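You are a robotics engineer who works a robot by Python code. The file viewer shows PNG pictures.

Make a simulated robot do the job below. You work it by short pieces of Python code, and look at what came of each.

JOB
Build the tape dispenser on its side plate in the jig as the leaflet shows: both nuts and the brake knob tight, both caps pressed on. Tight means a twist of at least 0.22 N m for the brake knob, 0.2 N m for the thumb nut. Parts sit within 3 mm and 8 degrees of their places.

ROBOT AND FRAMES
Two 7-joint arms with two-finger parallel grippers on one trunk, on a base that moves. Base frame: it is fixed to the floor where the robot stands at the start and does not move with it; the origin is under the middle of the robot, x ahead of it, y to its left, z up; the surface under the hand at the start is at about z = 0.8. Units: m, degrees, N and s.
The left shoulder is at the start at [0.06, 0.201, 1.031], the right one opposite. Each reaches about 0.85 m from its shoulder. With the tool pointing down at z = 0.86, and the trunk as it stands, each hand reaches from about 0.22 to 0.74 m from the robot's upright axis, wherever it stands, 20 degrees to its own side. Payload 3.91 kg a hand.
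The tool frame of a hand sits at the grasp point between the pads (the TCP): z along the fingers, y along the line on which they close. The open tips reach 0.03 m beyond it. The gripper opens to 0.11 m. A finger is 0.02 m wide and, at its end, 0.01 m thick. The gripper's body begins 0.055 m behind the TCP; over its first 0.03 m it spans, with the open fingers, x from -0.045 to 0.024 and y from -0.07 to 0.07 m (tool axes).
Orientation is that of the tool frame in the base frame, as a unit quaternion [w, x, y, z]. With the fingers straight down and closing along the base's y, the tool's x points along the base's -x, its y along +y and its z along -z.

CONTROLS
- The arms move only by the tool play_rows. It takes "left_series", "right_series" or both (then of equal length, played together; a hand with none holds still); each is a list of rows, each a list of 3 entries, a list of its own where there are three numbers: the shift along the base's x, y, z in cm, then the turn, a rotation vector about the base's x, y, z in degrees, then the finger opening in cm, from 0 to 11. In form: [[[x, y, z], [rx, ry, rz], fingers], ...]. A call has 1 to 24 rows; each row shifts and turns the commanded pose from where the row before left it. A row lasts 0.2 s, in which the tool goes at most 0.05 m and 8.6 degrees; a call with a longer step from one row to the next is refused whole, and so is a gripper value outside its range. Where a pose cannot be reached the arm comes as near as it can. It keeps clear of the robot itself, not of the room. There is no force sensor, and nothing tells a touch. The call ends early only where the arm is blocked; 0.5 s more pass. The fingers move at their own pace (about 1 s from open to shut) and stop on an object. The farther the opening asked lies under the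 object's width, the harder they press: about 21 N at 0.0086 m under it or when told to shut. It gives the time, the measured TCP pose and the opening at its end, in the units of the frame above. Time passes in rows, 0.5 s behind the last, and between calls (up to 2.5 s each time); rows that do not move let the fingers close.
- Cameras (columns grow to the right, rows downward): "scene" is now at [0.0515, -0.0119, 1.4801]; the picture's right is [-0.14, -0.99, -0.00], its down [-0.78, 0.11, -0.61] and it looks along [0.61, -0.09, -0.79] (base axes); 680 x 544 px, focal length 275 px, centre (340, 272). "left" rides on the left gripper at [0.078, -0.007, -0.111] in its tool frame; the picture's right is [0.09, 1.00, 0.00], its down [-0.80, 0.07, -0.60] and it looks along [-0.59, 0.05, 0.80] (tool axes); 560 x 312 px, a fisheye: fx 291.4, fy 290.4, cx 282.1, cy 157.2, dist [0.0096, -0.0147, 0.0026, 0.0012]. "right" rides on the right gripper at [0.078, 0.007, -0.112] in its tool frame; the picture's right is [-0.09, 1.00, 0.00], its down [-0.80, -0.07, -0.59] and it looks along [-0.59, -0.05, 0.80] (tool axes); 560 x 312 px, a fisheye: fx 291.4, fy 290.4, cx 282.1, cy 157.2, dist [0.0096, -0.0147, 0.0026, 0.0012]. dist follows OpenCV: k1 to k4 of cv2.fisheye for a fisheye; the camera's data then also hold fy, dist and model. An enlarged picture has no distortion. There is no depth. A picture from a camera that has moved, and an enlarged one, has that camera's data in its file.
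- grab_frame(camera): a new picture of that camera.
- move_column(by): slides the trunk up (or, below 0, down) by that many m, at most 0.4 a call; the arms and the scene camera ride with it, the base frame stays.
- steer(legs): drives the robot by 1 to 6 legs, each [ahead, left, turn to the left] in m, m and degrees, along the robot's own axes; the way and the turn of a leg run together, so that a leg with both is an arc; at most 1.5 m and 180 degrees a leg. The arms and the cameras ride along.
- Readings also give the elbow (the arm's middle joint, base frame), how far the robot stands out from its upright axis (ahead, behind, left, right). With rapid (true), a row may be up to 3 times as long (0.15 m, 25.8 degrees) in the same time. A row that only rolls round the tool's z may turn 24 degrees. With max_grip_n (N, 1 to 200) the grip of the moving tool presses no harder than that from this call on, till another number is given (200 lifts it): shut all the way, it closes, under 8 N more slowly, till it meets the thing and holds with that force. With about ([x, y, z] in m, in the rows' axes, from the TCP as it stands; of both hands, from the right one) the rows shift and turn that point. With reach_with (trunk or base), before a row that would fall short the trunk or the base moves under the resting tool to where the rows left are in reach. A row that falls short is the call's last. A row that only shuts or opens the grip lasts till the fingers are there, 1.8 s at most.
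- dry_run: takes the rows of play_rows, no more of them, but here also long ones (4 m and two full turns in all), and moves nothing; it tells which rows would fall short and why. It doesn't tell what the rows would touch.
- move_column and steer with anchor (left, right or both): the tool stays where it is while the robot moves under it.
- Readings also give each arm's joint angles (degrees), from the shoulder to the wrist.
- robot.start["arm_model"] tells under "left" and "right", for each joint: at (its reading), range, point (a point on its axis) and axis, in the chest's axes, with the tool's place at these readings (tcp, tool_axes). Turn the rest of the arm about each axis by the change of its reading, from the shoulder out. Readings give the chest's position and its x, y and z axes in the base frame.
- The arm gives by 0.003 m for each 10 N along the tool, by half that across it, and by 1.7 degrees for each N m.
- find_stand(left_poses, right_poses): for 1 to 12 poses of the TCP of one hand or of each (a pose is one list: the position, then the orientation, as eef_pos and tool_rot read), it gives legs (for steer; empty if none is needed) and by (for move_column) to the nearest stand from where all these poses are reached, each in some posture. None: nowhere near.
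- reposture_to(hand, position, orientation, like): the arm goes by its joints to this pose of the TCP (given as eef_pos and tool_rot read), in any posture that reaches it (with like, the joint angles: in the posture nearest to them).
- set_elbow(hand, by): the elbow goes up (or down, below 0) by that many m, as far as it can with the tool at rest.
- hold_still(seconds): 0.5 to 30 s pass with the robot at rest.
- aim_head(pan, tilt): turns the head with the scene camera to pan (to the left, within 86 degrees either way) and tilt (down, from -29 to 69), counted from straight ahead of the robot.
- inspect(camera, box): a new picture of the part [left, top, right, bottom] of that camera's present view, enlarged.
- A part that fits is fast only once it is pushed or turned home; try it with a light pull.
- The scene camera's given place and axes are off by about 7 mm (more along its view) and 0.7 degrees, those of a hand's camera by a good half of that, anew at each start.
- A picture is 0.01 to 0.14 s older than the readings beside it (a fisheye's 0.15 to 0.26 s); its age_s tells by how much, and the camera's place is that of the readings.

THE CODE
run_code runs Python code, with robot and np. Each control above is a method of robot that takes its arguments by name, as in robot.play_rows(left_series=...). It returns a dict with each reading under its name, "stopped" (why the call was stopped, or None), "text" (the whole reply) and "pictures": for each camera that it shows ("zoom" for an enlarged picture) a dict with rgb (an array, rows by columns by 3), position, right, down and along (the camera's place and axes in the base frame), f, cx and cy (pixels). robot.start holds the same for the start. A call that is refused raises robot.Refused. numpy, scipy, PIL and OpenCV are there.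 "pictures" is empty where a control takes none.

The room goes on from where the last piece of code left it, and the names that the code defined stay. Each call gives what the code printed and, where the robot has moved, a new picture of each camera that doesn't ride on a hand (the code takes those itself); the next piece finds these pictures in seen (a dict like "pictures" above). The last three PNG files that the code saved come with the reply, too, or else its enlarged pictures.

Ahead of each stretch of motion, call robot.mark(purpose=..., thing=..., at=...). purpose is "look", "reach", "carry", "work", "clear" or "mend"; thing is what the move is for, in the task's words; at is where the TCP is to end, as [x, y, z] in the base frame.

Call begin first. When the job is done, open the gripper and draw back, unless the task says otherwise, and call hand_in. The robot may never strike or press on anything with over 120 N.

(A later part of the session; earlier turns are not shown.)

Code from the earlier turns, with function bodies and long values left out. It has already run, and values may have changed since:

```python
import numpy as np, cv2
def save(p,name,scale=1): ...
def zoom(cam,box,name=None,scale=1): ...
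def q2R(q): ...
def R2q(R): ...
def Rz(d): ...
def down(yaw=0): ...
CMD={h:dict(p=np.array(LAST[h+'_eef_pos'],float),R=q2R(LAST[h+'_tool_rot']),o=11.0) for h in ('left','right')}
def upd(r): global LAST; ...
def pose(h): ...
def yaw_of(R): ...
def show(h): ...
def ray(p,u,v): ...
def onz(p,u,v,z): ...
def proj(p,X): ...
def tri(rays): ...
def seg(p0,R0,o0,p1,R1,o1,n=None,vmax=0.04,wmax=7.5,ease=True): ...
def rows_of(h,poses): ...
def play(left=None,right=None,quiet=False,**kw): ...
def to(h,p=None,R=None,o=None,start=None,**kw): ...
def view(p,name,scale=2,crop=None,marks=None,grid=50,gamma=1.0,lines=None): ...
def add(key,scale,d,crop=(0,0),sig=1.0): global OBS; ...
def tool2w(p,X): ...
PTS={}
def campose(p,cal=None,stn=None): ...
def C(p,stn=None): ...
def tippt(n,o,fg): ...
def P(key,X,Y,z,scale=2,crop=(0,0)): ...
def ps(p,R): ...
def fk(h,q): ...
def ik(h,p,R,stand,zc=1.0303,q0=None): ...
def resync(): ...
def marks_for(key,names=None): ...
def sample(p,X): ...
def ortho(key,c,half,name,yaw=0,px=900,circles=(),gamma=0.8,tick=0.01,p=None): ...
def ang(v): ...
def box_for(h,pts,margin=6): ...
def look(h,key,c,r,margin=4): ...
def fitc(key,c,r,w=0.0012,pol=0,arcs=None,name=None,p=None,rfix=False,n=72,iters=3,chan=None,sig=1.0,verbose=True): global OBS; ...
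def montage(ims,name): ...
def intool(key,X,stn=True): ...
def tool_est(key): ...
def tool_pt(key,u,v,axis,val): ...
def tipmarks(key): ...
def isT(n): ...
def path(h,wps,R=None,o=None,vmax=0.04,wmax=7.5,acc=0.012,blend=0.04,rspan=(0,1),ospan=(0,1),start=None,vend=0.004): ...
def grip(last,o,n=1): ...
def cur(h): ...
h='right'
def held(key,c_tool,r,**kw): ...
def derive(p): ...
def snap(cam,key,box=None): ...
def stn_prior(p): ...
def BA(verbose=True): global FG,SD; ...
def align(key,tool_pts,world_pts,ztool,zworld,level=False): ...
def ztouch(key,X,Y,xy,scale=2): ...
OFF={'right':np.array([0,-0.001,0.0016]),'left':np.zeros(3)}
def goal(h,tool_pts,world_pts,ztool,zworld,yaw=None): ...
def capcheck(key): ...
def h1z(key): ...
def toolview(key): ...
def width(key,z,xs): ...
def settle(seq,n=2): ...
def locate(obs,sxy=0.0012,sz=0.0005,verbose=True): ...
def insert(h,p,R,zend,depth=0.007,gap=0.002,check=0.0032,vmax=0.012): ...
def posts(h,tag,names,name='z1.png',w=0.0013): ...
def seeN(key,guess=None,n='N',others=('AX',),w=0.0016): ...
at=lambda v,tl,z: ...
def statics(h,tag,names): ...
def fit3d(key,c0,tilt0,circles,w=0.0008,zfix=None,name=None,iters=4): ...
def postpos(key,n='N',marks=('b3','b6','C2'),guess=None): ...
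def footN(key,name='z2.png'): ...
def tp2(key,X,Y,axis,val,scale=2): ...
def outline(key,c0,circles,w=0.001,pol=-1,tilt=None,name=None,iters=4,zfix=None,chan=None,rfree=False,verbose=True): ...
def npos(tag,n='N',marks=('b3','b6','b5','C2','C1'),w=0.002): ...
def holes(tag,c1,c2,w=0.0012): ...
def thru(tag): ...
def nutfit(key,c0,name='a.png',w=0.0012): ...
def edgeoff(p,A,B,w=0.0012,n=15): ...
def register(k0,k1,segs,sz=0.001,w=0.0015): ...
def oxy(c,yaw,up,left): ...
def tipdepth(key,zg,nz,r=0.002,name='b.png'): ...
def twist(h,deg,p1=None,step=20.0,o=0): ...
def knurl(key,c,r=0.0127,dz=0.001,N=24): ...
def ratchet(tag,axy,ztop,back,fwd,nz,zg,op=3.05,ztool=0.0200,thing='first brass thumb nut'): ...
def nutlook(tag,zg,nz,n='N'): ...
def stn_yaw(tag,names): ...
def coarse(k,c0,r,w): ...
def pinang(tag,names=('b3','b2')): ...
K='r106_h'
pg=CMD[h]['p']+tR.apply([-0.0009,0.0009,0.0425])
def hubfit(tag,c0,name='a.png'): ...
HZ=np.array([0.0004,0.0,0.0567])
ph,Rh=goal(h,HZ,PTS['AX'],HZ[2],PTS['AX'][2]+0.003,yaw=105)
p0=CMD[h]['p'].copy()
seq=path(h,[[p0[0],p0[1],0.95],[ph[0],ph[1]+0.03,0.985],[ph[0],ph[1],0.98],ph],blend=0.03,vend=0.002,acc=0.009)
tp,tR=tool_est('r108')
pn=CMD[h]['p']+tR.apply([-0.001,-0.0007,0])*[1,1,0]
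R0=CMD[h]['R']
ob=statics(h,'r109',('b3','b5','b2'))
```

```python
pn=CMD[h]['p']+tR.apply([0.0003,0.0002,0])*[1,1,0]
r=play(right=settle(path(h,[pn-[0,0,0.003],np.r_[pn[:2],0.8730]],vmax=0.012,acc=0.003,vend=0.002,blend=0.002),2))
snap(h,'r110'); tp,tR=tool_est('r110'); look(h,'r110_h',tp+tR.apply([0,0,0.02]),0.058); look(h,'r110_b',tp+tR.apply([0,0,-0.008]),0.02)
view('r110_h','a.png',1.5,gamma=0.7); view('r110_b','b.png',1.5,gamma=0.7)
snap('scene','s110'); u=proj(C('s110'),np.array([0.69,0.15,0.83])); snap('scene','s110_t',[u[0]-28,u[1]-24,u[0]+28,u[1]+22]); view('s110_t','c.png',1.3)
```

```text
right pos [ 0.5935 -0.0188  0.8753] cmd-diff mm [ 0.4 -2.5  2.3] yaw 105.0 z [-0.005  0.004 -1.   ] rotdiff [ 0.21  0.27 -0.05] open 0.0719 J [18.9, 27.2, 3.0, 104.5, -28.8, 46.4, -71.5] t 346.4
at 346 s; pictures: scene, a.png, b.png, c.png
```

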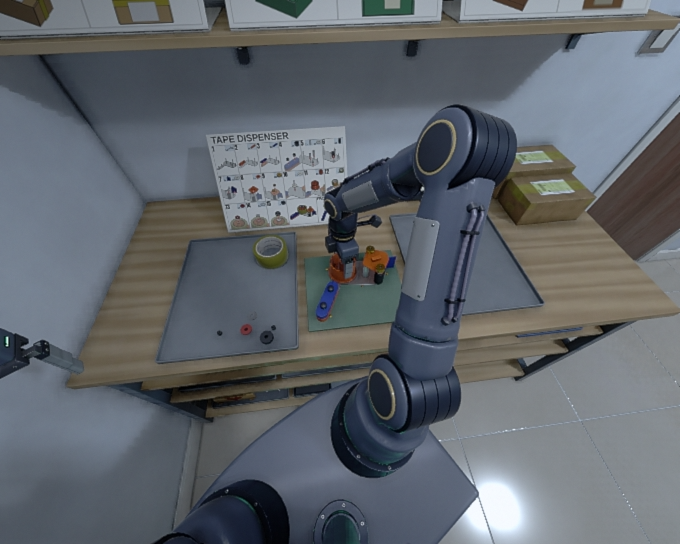

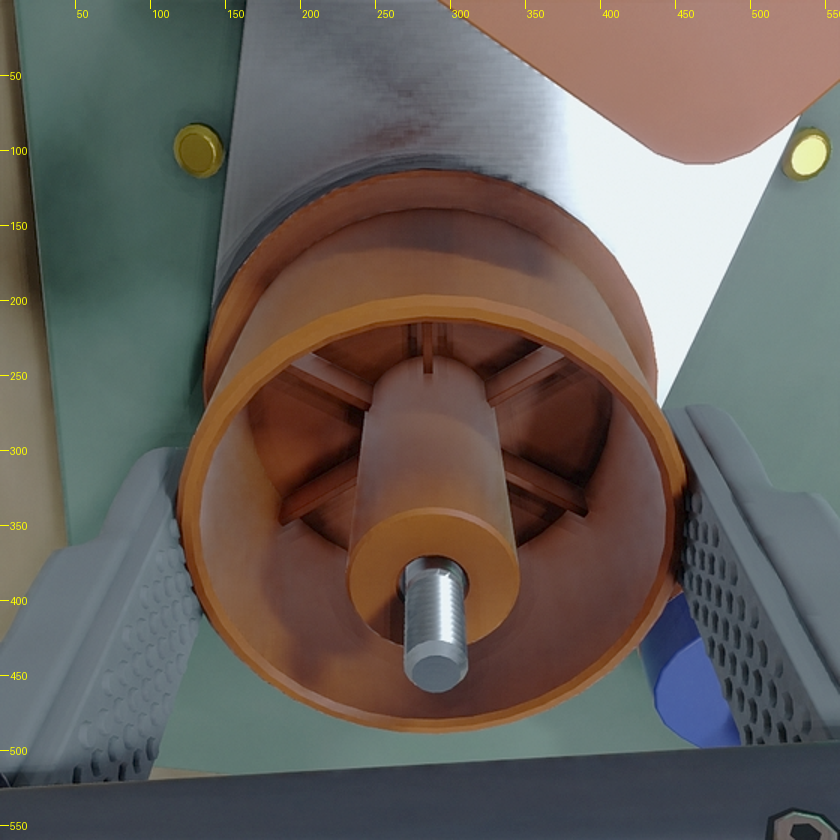

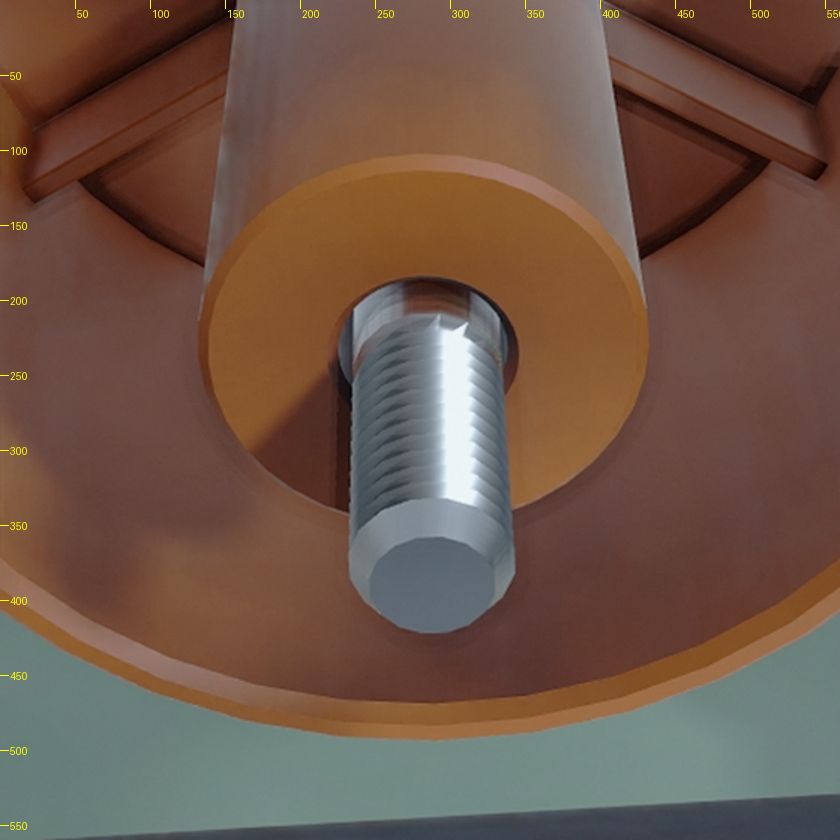

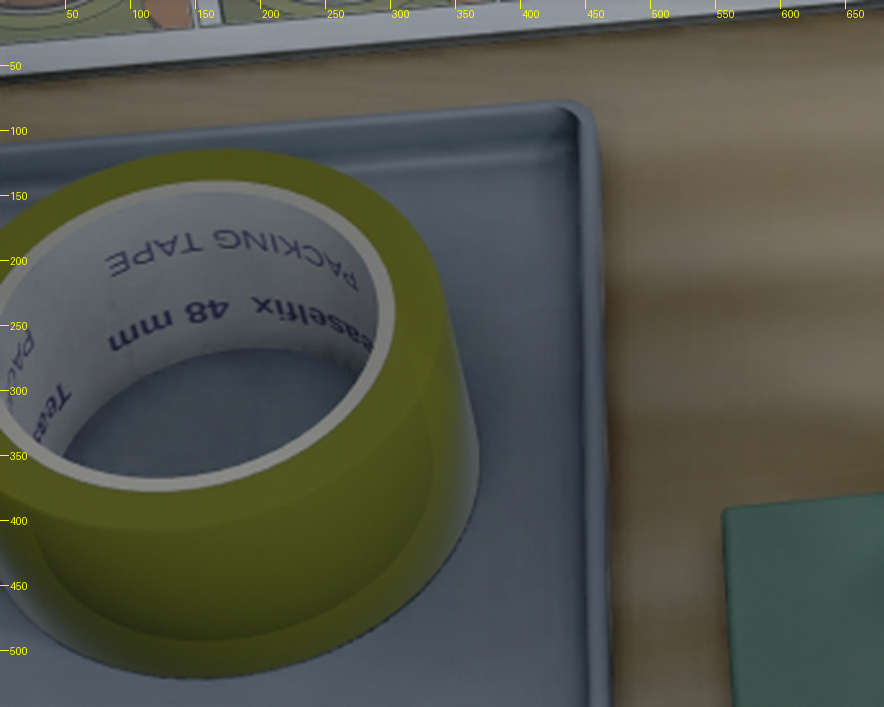

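```python
print('axle top in tool',(tp2('r110_b',433,583,0,0.0005,scale=1.5)*1000).round(2),'boss top',(tp2('r110_b',424,355,0,0.0005,scale=1.5)*1000).round(2))
snap('scene','s110_t',[245,228,298,274]); 
c=P('s110',271,248,0.853,scale=1); print(c)
ct,rt=fitc('s110_t',c,0.0385,w=0.006,iters=5,pol=-1,chan=[-0.5,-0.5,1]); ortho('s110_t',ct,0.06,'a.png',px=600,circles=[(ct,rt),(ct,0.048)])
snap('scene','s110_leaf',[300,160,350,205]); view('s110_leaf','b.png',1.2,grid=0)
```

```text
axle top in tool [  0.5    0.31 -18.82] boss top [ 0.5   0.03 -0.09]
[0.6756616  0.19078109 0.853     ]
fit s110_t [0.67109 0.19277 0.853  ] d 78.25 mad 0.404 n 62
at 346 s; pictures: a.png, b.png
```

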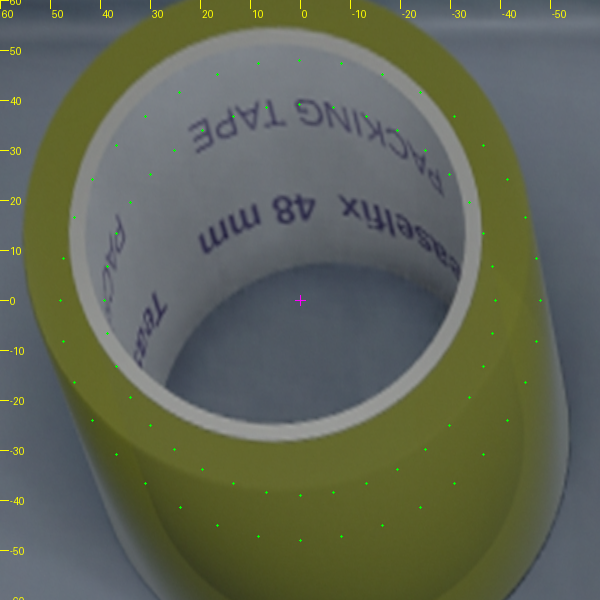

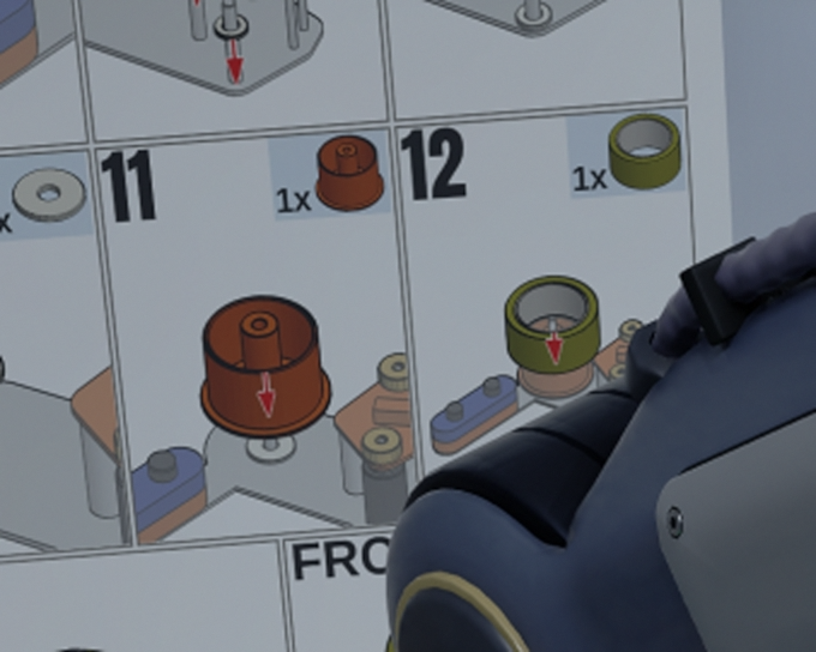

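```python
p0=CMD[h]['p'].copy()
robot.mark(purpose='clear',thing='orange hub',at=[float(p0[0]),float(p0[1]),0.945])
r=play(right=grip(cur(h),8.4,2),quiet=True)
look(h,'r111_b',tp+tR.apply([0,0,-0.008]),0.02); view('r111_b','c.png',1.5,gamma=0.7)
PTS['TAPE']=np.array([0.684,0.1977,0.853]); pt=np.array([0.6835,0.1988,0.893])
robot.mark(purpose='reach',thing='tape roll',at=[0.6835,0.1988,0.864])
seq=path(h,[[p0[0],p0[1],0.96],[pt[0],pt[1],0.935],pt],o=11,ospan=(0.25,0.7),blend=0.03,vend=0.003)
r=play(right=settle(seq))
snap(h,'r112'); look(h,'r112_t',PTS['TAPE']-[0,0,0.005],0.062); view('r112_t','a.png',1.8,gamma=0.8); view('r112','b.png',2,gamma=0.8)
```

```text
right pos [0.6829 0.1981 0.8949] cmd-diff mm [-0.6 -0.7  1.9] yaw 105.0 z [-0.004  0.001 -1.   ] rotdiff [ 0.05  0.25 -0.05] open 0.1094 J [0.3, 54.8, 6.8, 60.5, -27.4, 68.8, -60.2] t 350.3
at 350 s; pictures: scene, c.png, a.png, b.png
```

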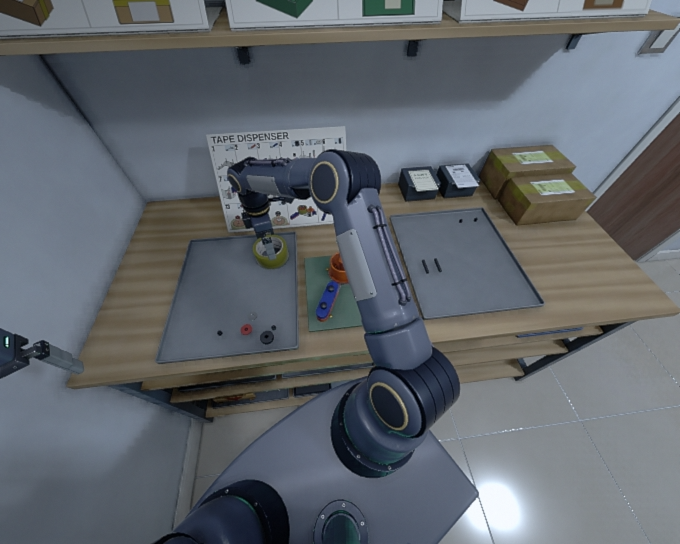

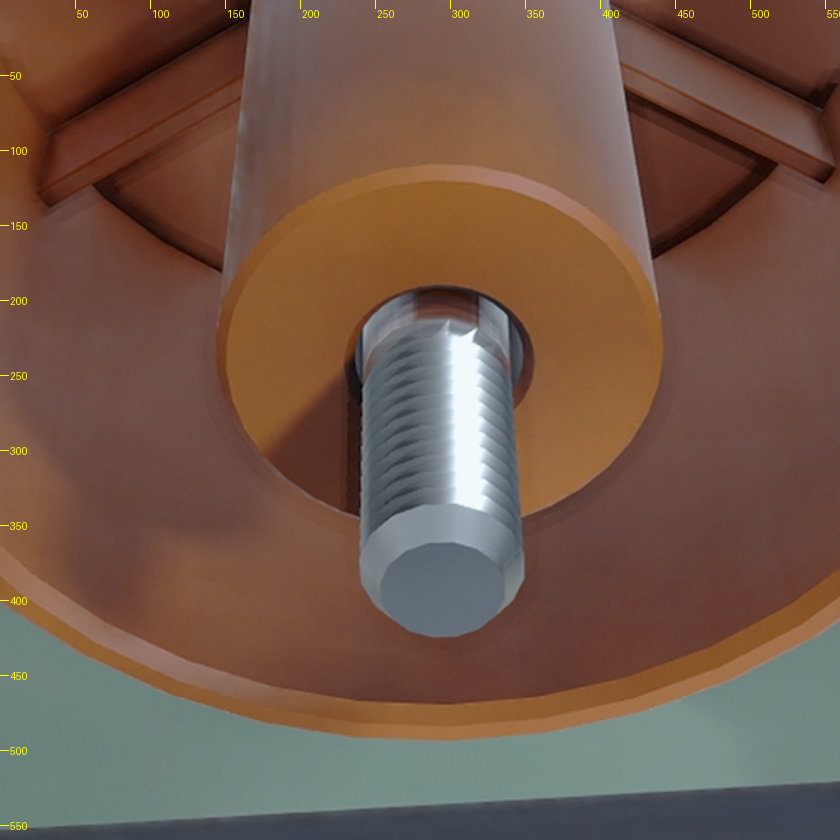

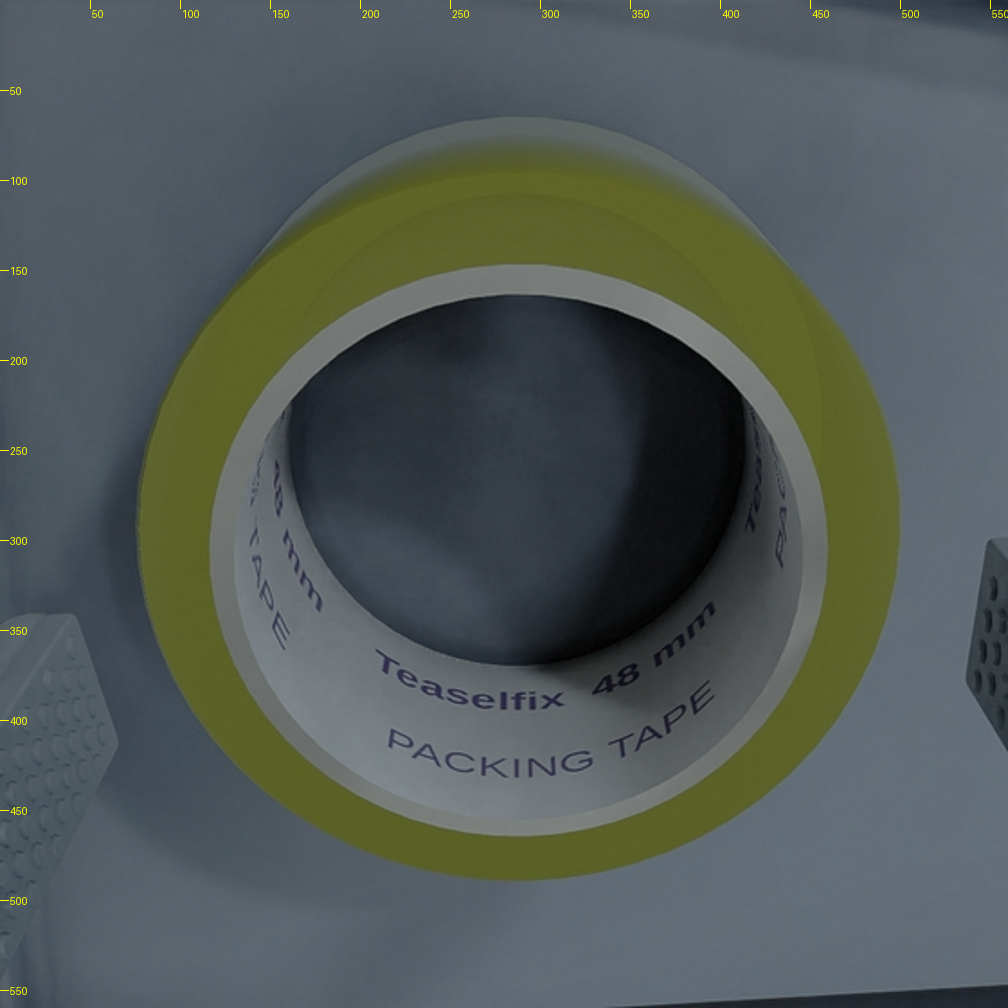

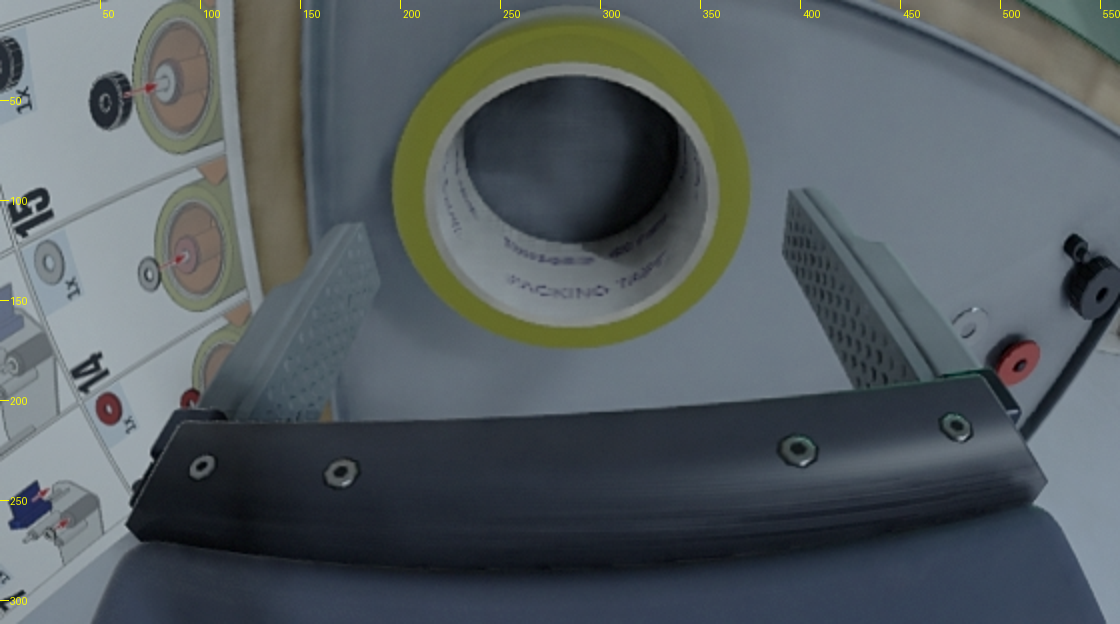

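```python
K='r112_t'; zt=0.041; c0=tp2(K,519,545,2,zt,scale=1.8); print(c0)
YB=[-0.5,-0.5,1]
t1=outline(K,[0.003,-0.0005,zt],[(0.041,0,[(-180,177)],-1)],w=0.004,zfix=zt,rfree=True,iters=6,chan=YB,name='a.png')
t2=outline(K,t1[:3],[(0.038,0,[(-55,55)],1)],w=0.001,zfix=zt,rfree=True,iters=4)
t3=outline(K,t1[:3],[(0.0503,0,[(70,290)],1)],w=0.0015,zfix=zt,rfree=True,iters=4,chan=YB)
t4=outline(K,t1[:3]+[0,0,0.048],[(0.038,0,[(95,265)],1)],w=0.002,zfix=zt+0.048,rfree=True,iters=4,name='b.png')
t5=outline(K,t1[:3]+[0,0,0.048],[(0.0503,0,[(-50,50)],0)],w=0.002,zfix=zt+0.048,rfree=True,iters=4)
```

```text
[ 0.00924463 -0.00023389  0.041     ]
r112_t centre [ 2.13 -0.92 41.  ] dr 0.07 mad mm 0.041
r112_t centre [ 2.14 -0.98 41.  ] dr -0.34 mad mm 0.021
r112_t centre [ 2.48 -0.9  41.  ] dr -0.38 mad mm 0.048
r112_t centre [ 1.87 -1.06 89.  ] dr -0.34 mad mm 0.031
r112_t centre [ 1.65 -1.18 89.  ] dr 0.64 mad mm 0.012
at 350 s; pictures: a.png, b.png
```

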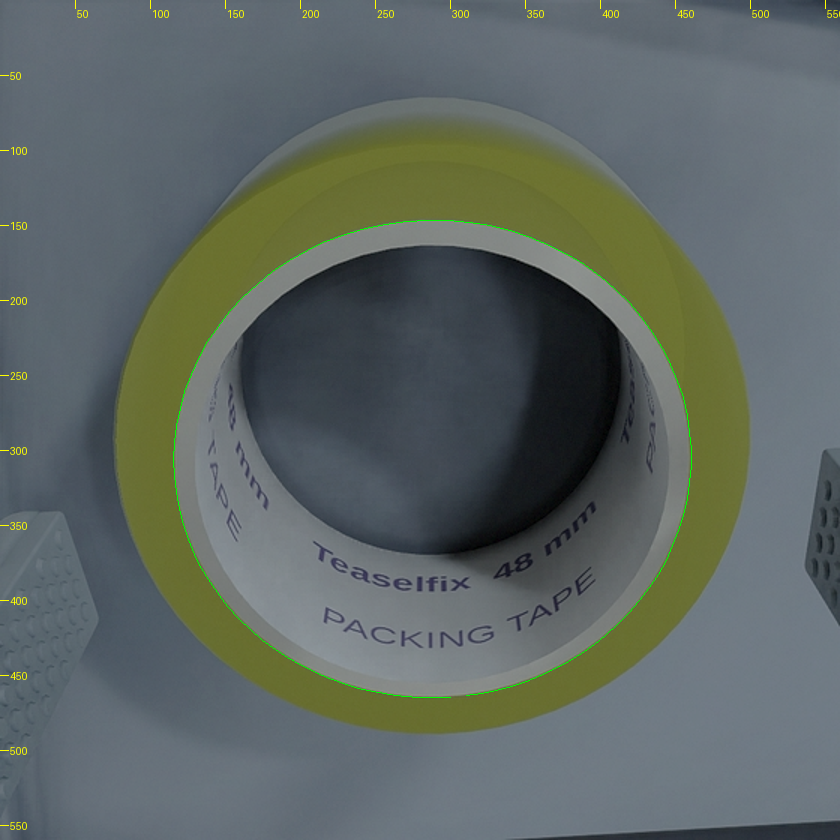

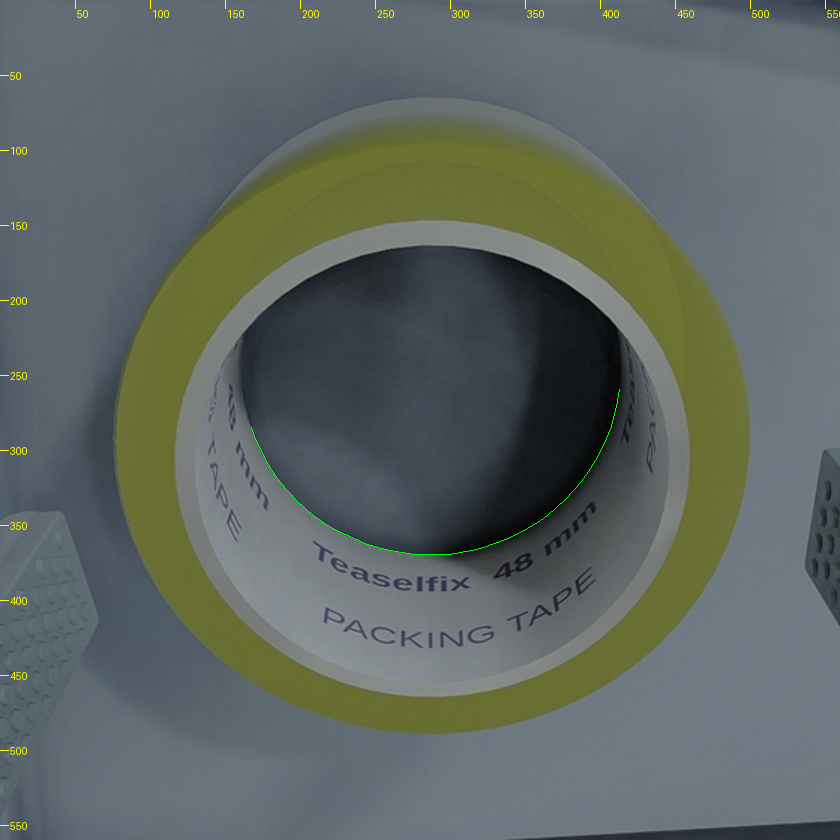

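```python
tp,tR=tool_est(K); pg=CMD[h]['p']+tR.apply([0.0019,-0.001,0.033]); print(pg)
seq=path(h,[pg+[0,0,0.026],pg],vmax=0.012,acc=0.004,vend=0.002,blend=0.004)
r=play(right=seq+grip(seq[-1],0,2))
def tapefit(tag,c0,name='a.png',w=0.002):
    snap(h,tag); tp,tR=tool_est(tag); look(h,tag+'_t',tp+tR.apply([0,0,0.014]),0.064); K=tag+'_t'
    t1=outline(K,c0,[(0.04107,0,[(-180,177)],-1)],w=w,iters=5,chan=YB)
    t4=outline(K,t1[:3]+[0,0,0.048],[(0.03766,0,[(100,260)],0)],w=0.0012,zfix=t1[2]+0.048,iters=4,name=name)
    return t1,t4
t1,t4=tapefit('r113',np.array([0,0,0.008]))
```

```text
[0.68478035 0.1972219  0.85999272]
right pos [0.6844 0.1971 0.8625] cmd-diff mm [-0.4 -0.1  2.5] yaw 105.0 z [-0.006  0.002 -1.   ] rotdiff [ 0.12  0.34 -0.05] open 0.1011 J [1.4, 57.5, 6.2, 61.3, -27.9, 65.1, -60.0] t 352.9
r113_t centre [-0.2   0.11  8.22] dr -0.00 mad mm 0.042
r113_t centre [-0.46 -0.06 56.22] dr 0.00 mad mm 0.051
at 353 s; pictures: scene, a.png
```

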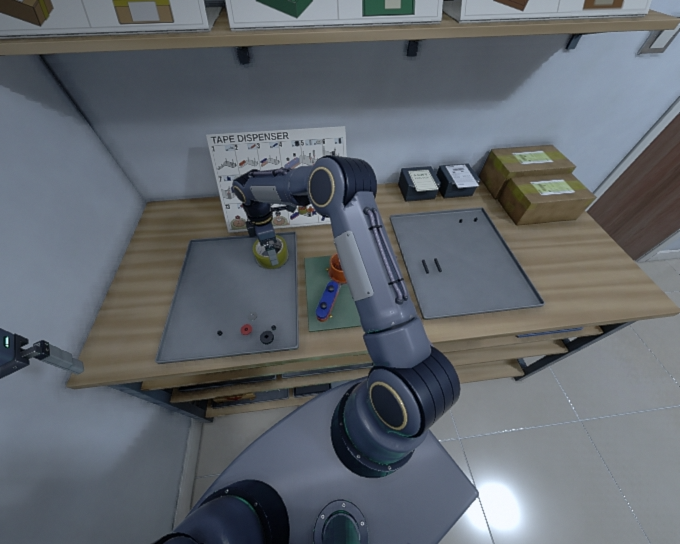

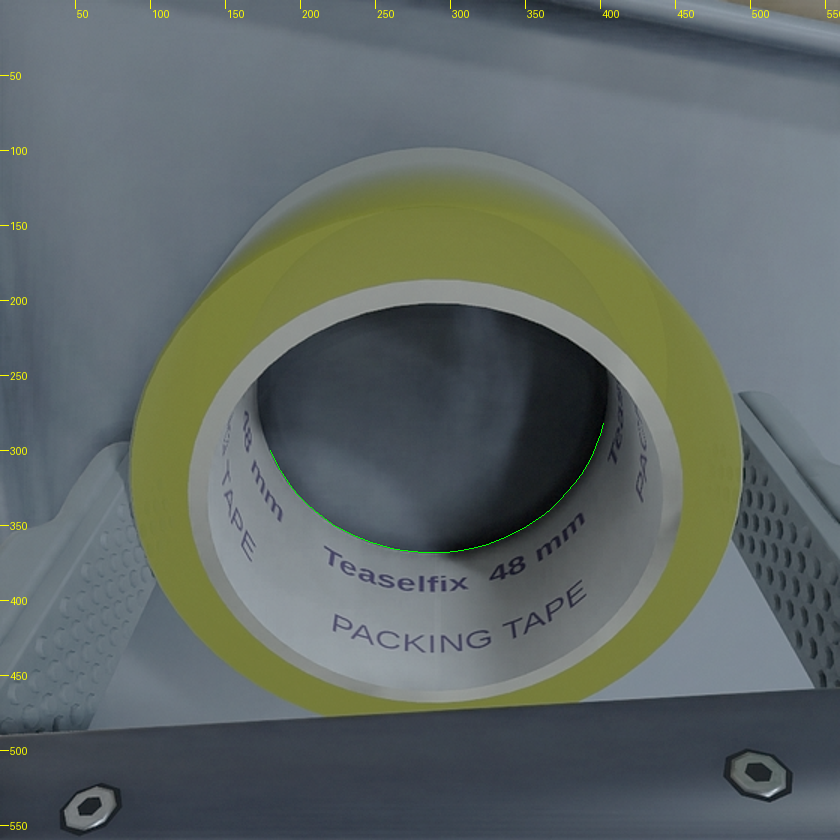

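```python
zc_=tool_est('r110')[0][2]-0.8712
dmin=min(np.linalg.norm(tp2('r110_h',X,Y,2,zc_,scale=1.5)[:2]-[0.0005,0]) for X,Y in ((700,163),(680,161),(655,152),(620,128),(560,85),(720,162))); print('cover corner from axle',dmin)
TZ=t4.copy(); OFF[h]=np.array([0.0003,-0.0016,0.0014])
if dmin>0.053:
    ph,Rh=goal(h,TZ,PTS['AX'],TZ[2],0.867+0.0035,yaw=105); print(ph)
    robot.mark(purpose='carry',thing='tape roll',at=[float(ph[0]),float(ph[1]),0.876])
    p0=CMD[h]['p'].copy()
    seq=path(h,[[p0[0],p0[1],0.965],[ph[0],ph[1],0.978],ph],blend=0.022,vend=0.002,acc=0.008)
    r=play(right=settle(seq))
    t1b,t4b=tapefit('r114',t1,w=0.0008,name='b.png'); view('r114_t','a.png',2,gamma=0.7)
```

```text
cover corner from axle 0.05841711340327054
[ 0.59306202 -0.01746271  0.9253221 ]
right pos [ 0.5939 -0.0179  0.9283] cmd-diff mm [ 0.8 -0.4  3. ] yaw 105.0 z [-0.006  0.002 -1.   ] rotdiff [ 0.12  0.34 -0.05] open 0.1011 J [17.0, 21.4, 3.8, 102.0, -25.7, 54.8, -73.7] t 356.2
r114_t centre [-0.18  0.14  8.16] dr -0.00 mad mm 0.049
r114_t centre [-6.400e-01  3.000e-02  5.616e+01] dr 0.00 mad mm 0.032
at 356 s; pictures: scene, b.png, a.png
```

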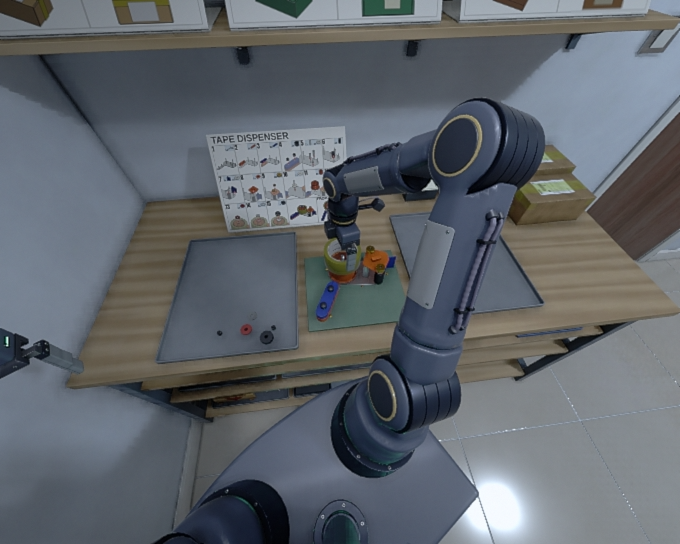

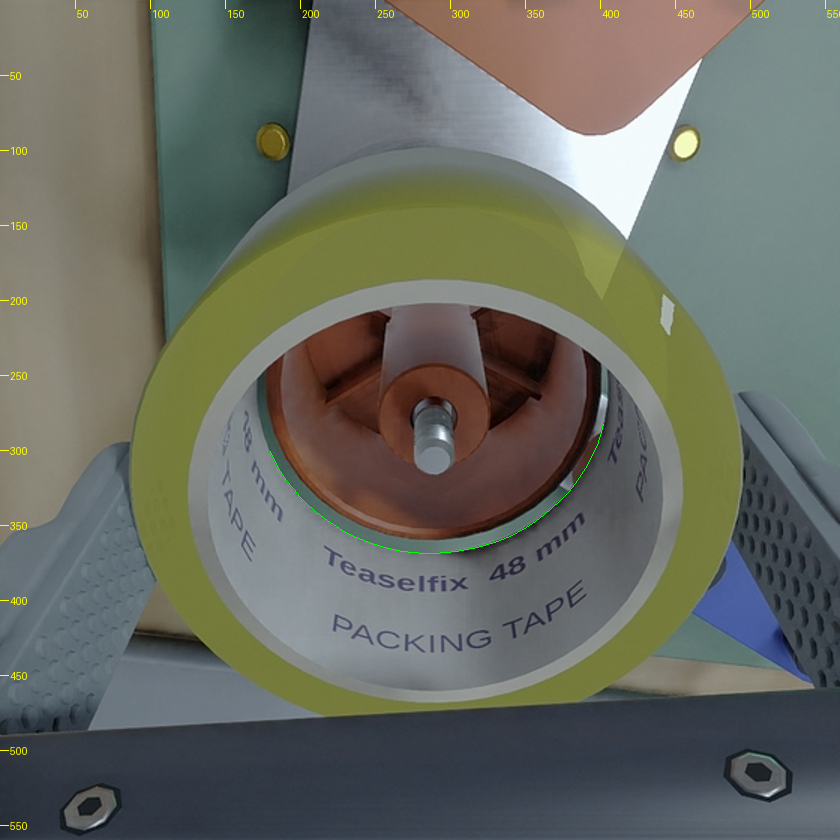

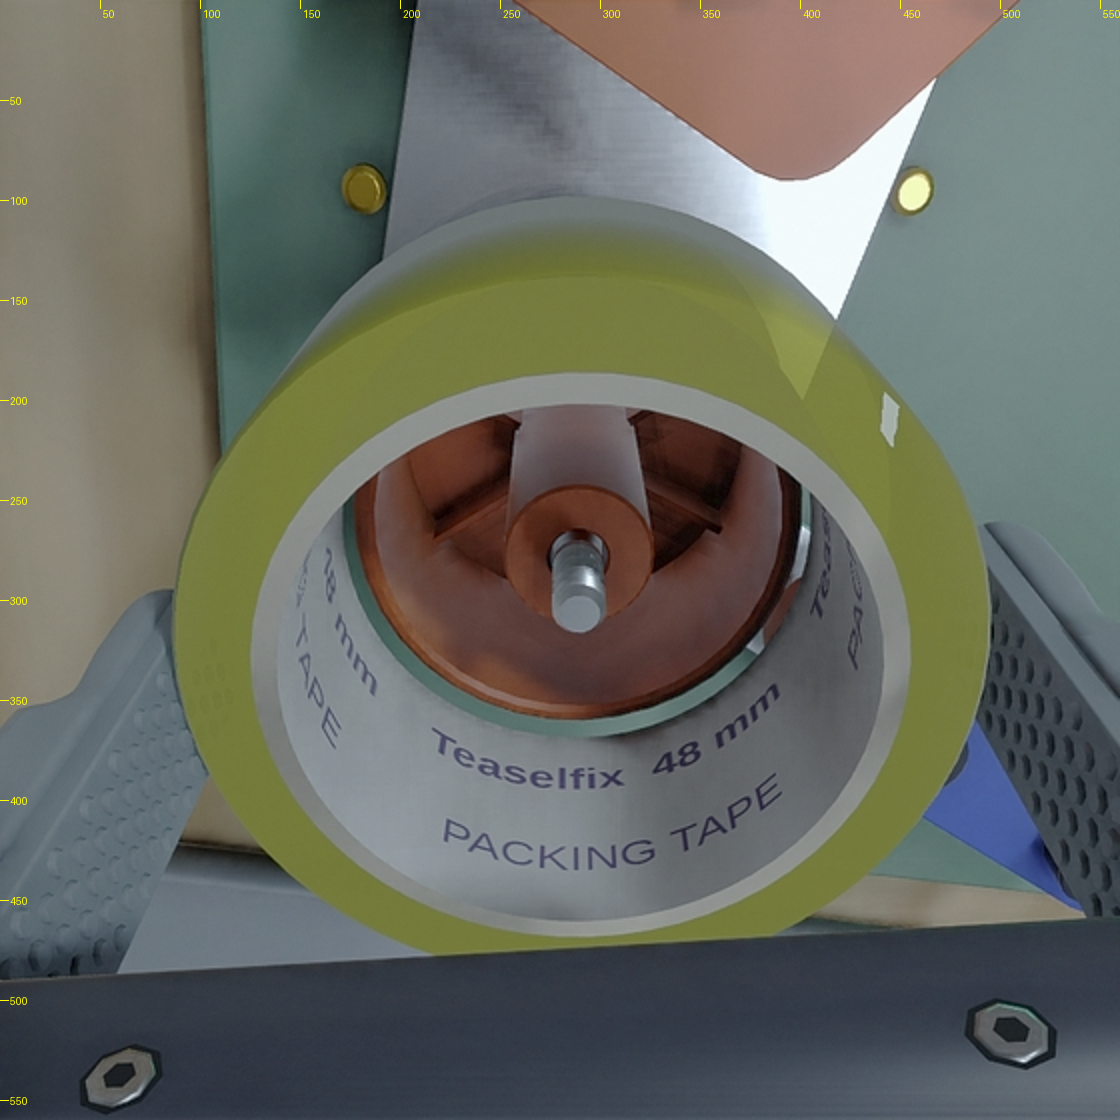

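```python
tp,tR=tool_est('r114'); look(h,'r114_h',tp+tR.apply([-0.003,0,0.058]),0.042)
xr=outline('r114_h',[0,0,0.0615],[(0.037,0,[(80,280)],1)],w=0.0012,iters=4,chan=[-1,0.5,0.5],name='a.png')
xr2=outline('r106_h',[-0.0009,0.0009,0.0513],[(0.037,0,[(80,280)],1)],w=0.001,iters=4,chan=[-1,0.5,0.5])
xt=outline('r114_h',t4b,[(0.03766,0,[(85,275)],0)],w=0.0005,iters=3,name='b.png')
ob=statics(h,'r114',('b3','b5')); locate(ob,sz=0.0007,sxy=0.003); print((intool('r114b3',PTS['AX'])*1000).round(2))
look(h,'r114AX',PTS['AX'],0.008); za=intool('r114b3',PTS['AX'])[2]
ca,ra=held('r114AX',tp2('r114_t',579,609,2,za),0.00297,w=0.0005,rfix=True)
```

```text
r114_h centre [-1.35 -0.15 62.47] dr -0.00 mad mm 0.041
r106_h centre [-1.04  0.81 51.27] dr -0.00 mad mm 0.071
r114_h centre [-0.28  0.   55.72] dr -0.00 mad mm 0.029
fit r114b3 [ 0.54056 -0.07059  0.81479] d 5.47 mad 0.010 n 72
fit r114b5 [ 0.63924 -0.05442  0.81531] d 5.61 mad 0.045 n 71
located; residual mm [-0.08 -0.02  0.08 -0.01] off [ 0.7 -1.6  2.1] tilt [-0.0059  0.0004]
[-0.45  0.12 32.79]
held [-0.29  0.27 32.79] d 5.94
at 356 s; pictures: b.png, t.png, z1.png
```

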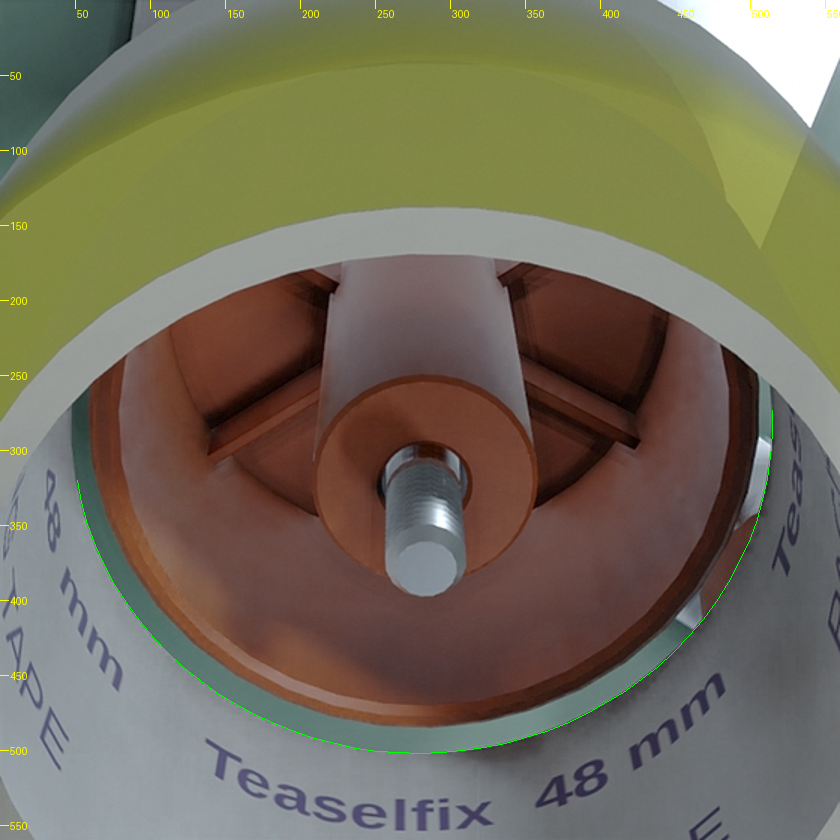

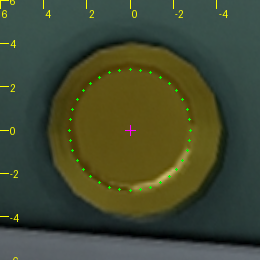

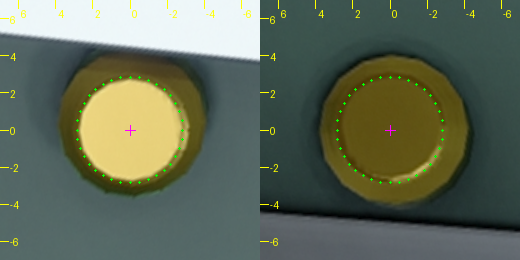

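```python
tp,tR=tool_est('r114'); pn=CMD[h]['p']+tR.apply([-0.0004,0,0])*[1,1,0]; R0=CMD[h]['R']
r=play(right=settle([(pn-[0,0,d],R0,0) for d in (0.001,0.003,0.005,0.007,0.009,0.011)],2))
t1c,t4c=tapefit('r115',t1b,w=0.0008,name='b.png'); view('r115_t','a.png',2,gamma=0.7)
ob=statics(h,'r115',('b3','b5')); locate(ob,sz=0.002,sxy=0.003); print((intool('r115b3',PTS['AX'])*1000).round(2)); view('r115_t','z1.png',2,gamma=0.7)
```

```text
right pos [ 0.5941 -0.0186  0.9159] cmd-diff mm [ 1.1 -1.5  1.6] yaw 105.0 z [-0.006  0.002 -1.   ] rotdiff [ 0.12  0.34 -0.05] open 0.1011 J [17.3, 22.6, 3.4, 102.7, -26.3, 52.9, -73.3] t 357.9
r115_t centre [-0.19  0.12  8.17] dr -0.00 mad mm 0.039
r115_t centre [-0.83 -0.78 56.17] dr 0.00 mad mm 0.135
fit r115b3 [ 0.53936 -0.07251  0.81479] d 5.48 mad 0.009 n 72
fit r115b5 [ 0.63827 -0.05611  0.81531] d 5.68 mad 0.042 n 71
located; residual mm [-0.01  0.01  0.01 -0.01] off [ 0.7 -1.6  1.9] tilt [-0.0053  0.0004]
[-0.15  0.19 21.61]
at 358 s; pictures: scene, a.png, t.png, z1.png
```

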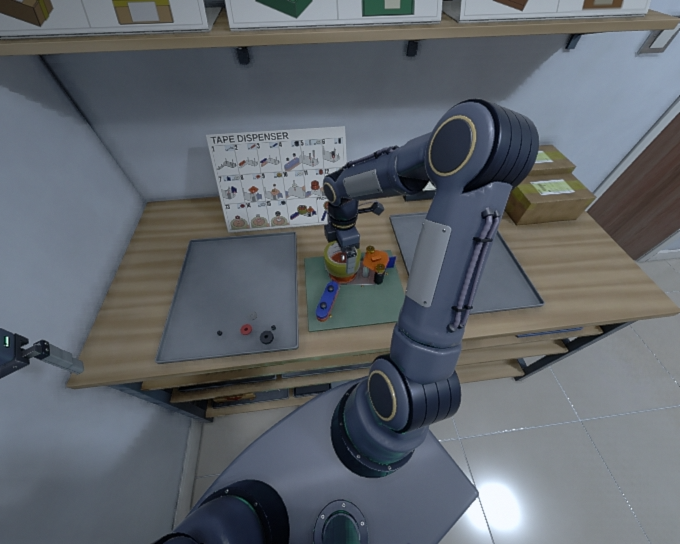

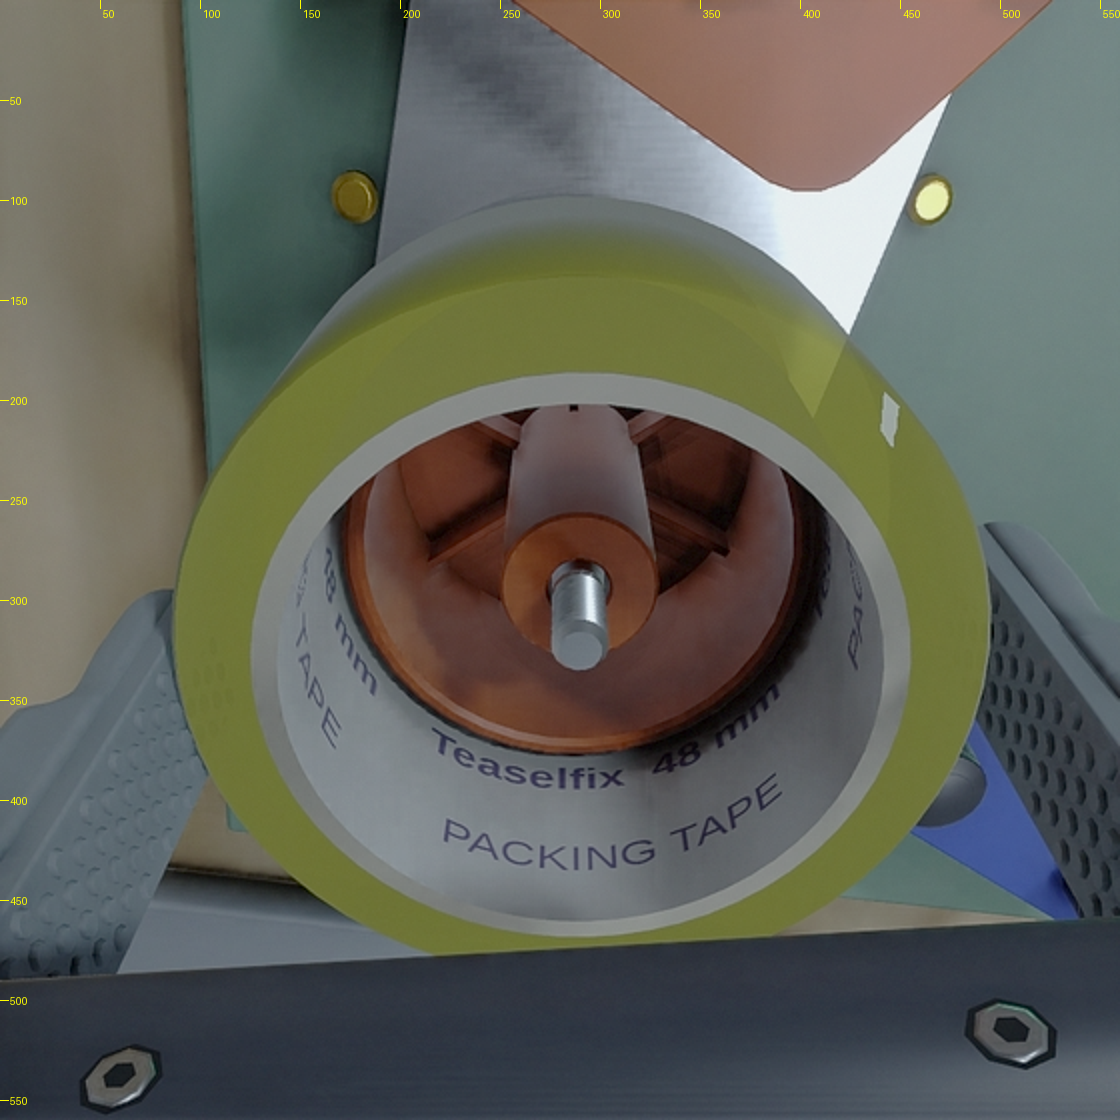

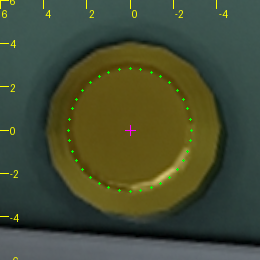

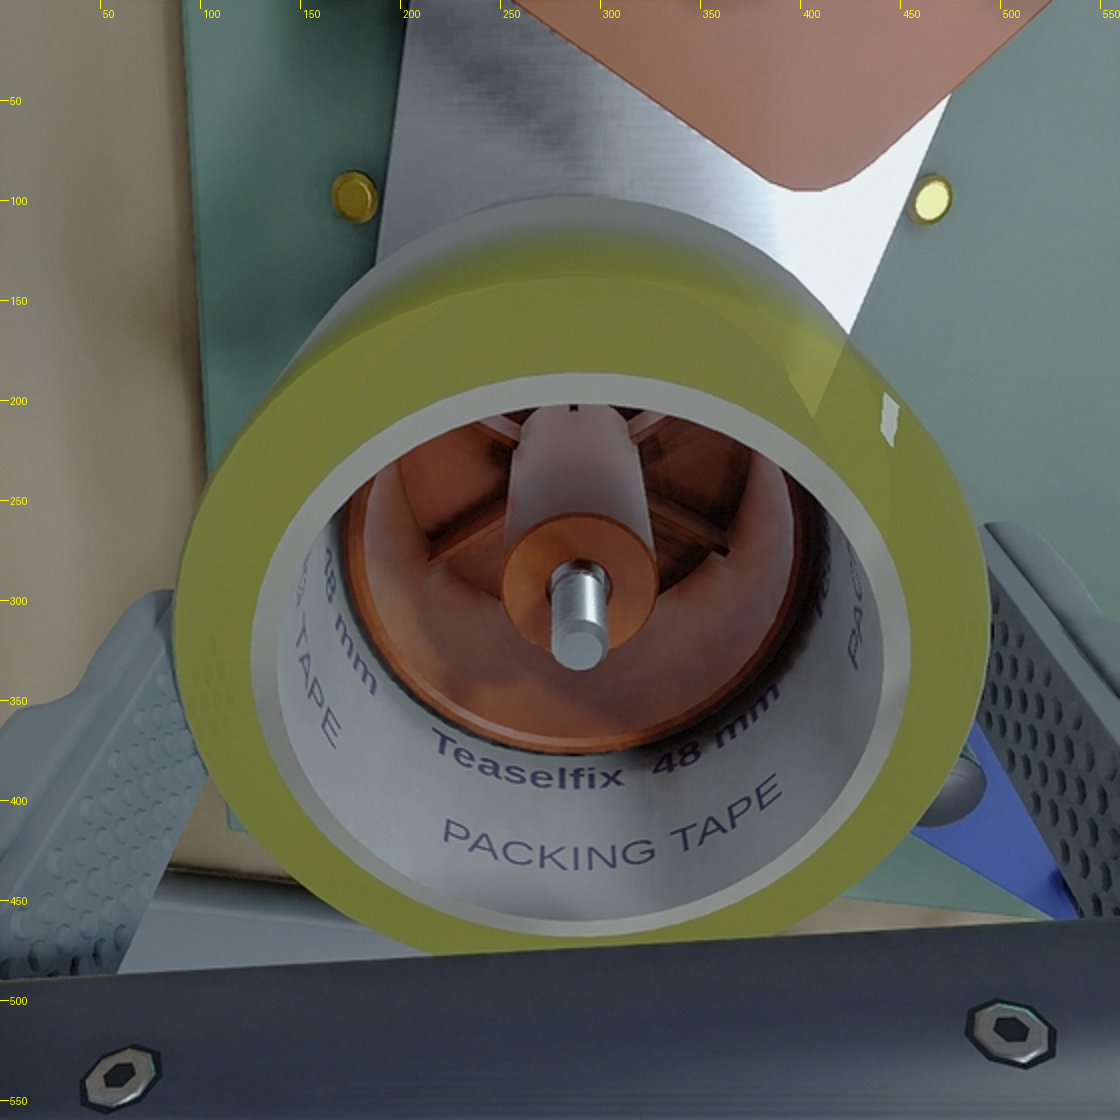

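```python
pn=CMD[h]['p'].copy()
r=play(right=settle(path(h,[np.r_[pn[:2],0.8742]],vmax=0.010,acc=0.003,vend=0.002),2))
t1d,t4d=tapefit('r116',t1b,w=0.0008,name='b.png')
ob=statics(h,'r116',('b3','b5')); locate(ob,sz=0.002,sxy=0.003); print((intool('r116b3',PTS['AX'])*1000).round(2)); view('r116_t','z1.png',2,gamma=0.7)
```

```text
right pos [ 0.592  -0.0188  0.8785] cmd-diff mm [-1.  -1.7  4.3] yaw 105.0 z [-0.006 -0.001 -1.   ] rotdiff [-0.04  0.32 -0.05] open 0.1011 J [18.0, 26.9, 2.1, 104.3, -28.2, 46.9, -71.8] t 359.8
r116_t centre [-0.22  0.1   8.27] dr -0.00 mad mm 0.038
r116_t centre [ 0.45 -0.57 56.27] dr 0.00 mad mm 0.144
fit r116b3 [ 0.54129 -0.07197  0.81479] d 5.76 mad 0.040 n 71
fit r116b5 [ 0.63912 -0.0554   0.81531] d 5.62 mad 0.044 n 72
located; residual mm [-0.    0.05  0.   -0.05] off [-0.1 -1.3  3.5] tilt [-0.0049 -0.0023]
[  0.34  -0.28 -16.87]
at 360 s; pictures: scene, b.png, t.png, z1.png
```

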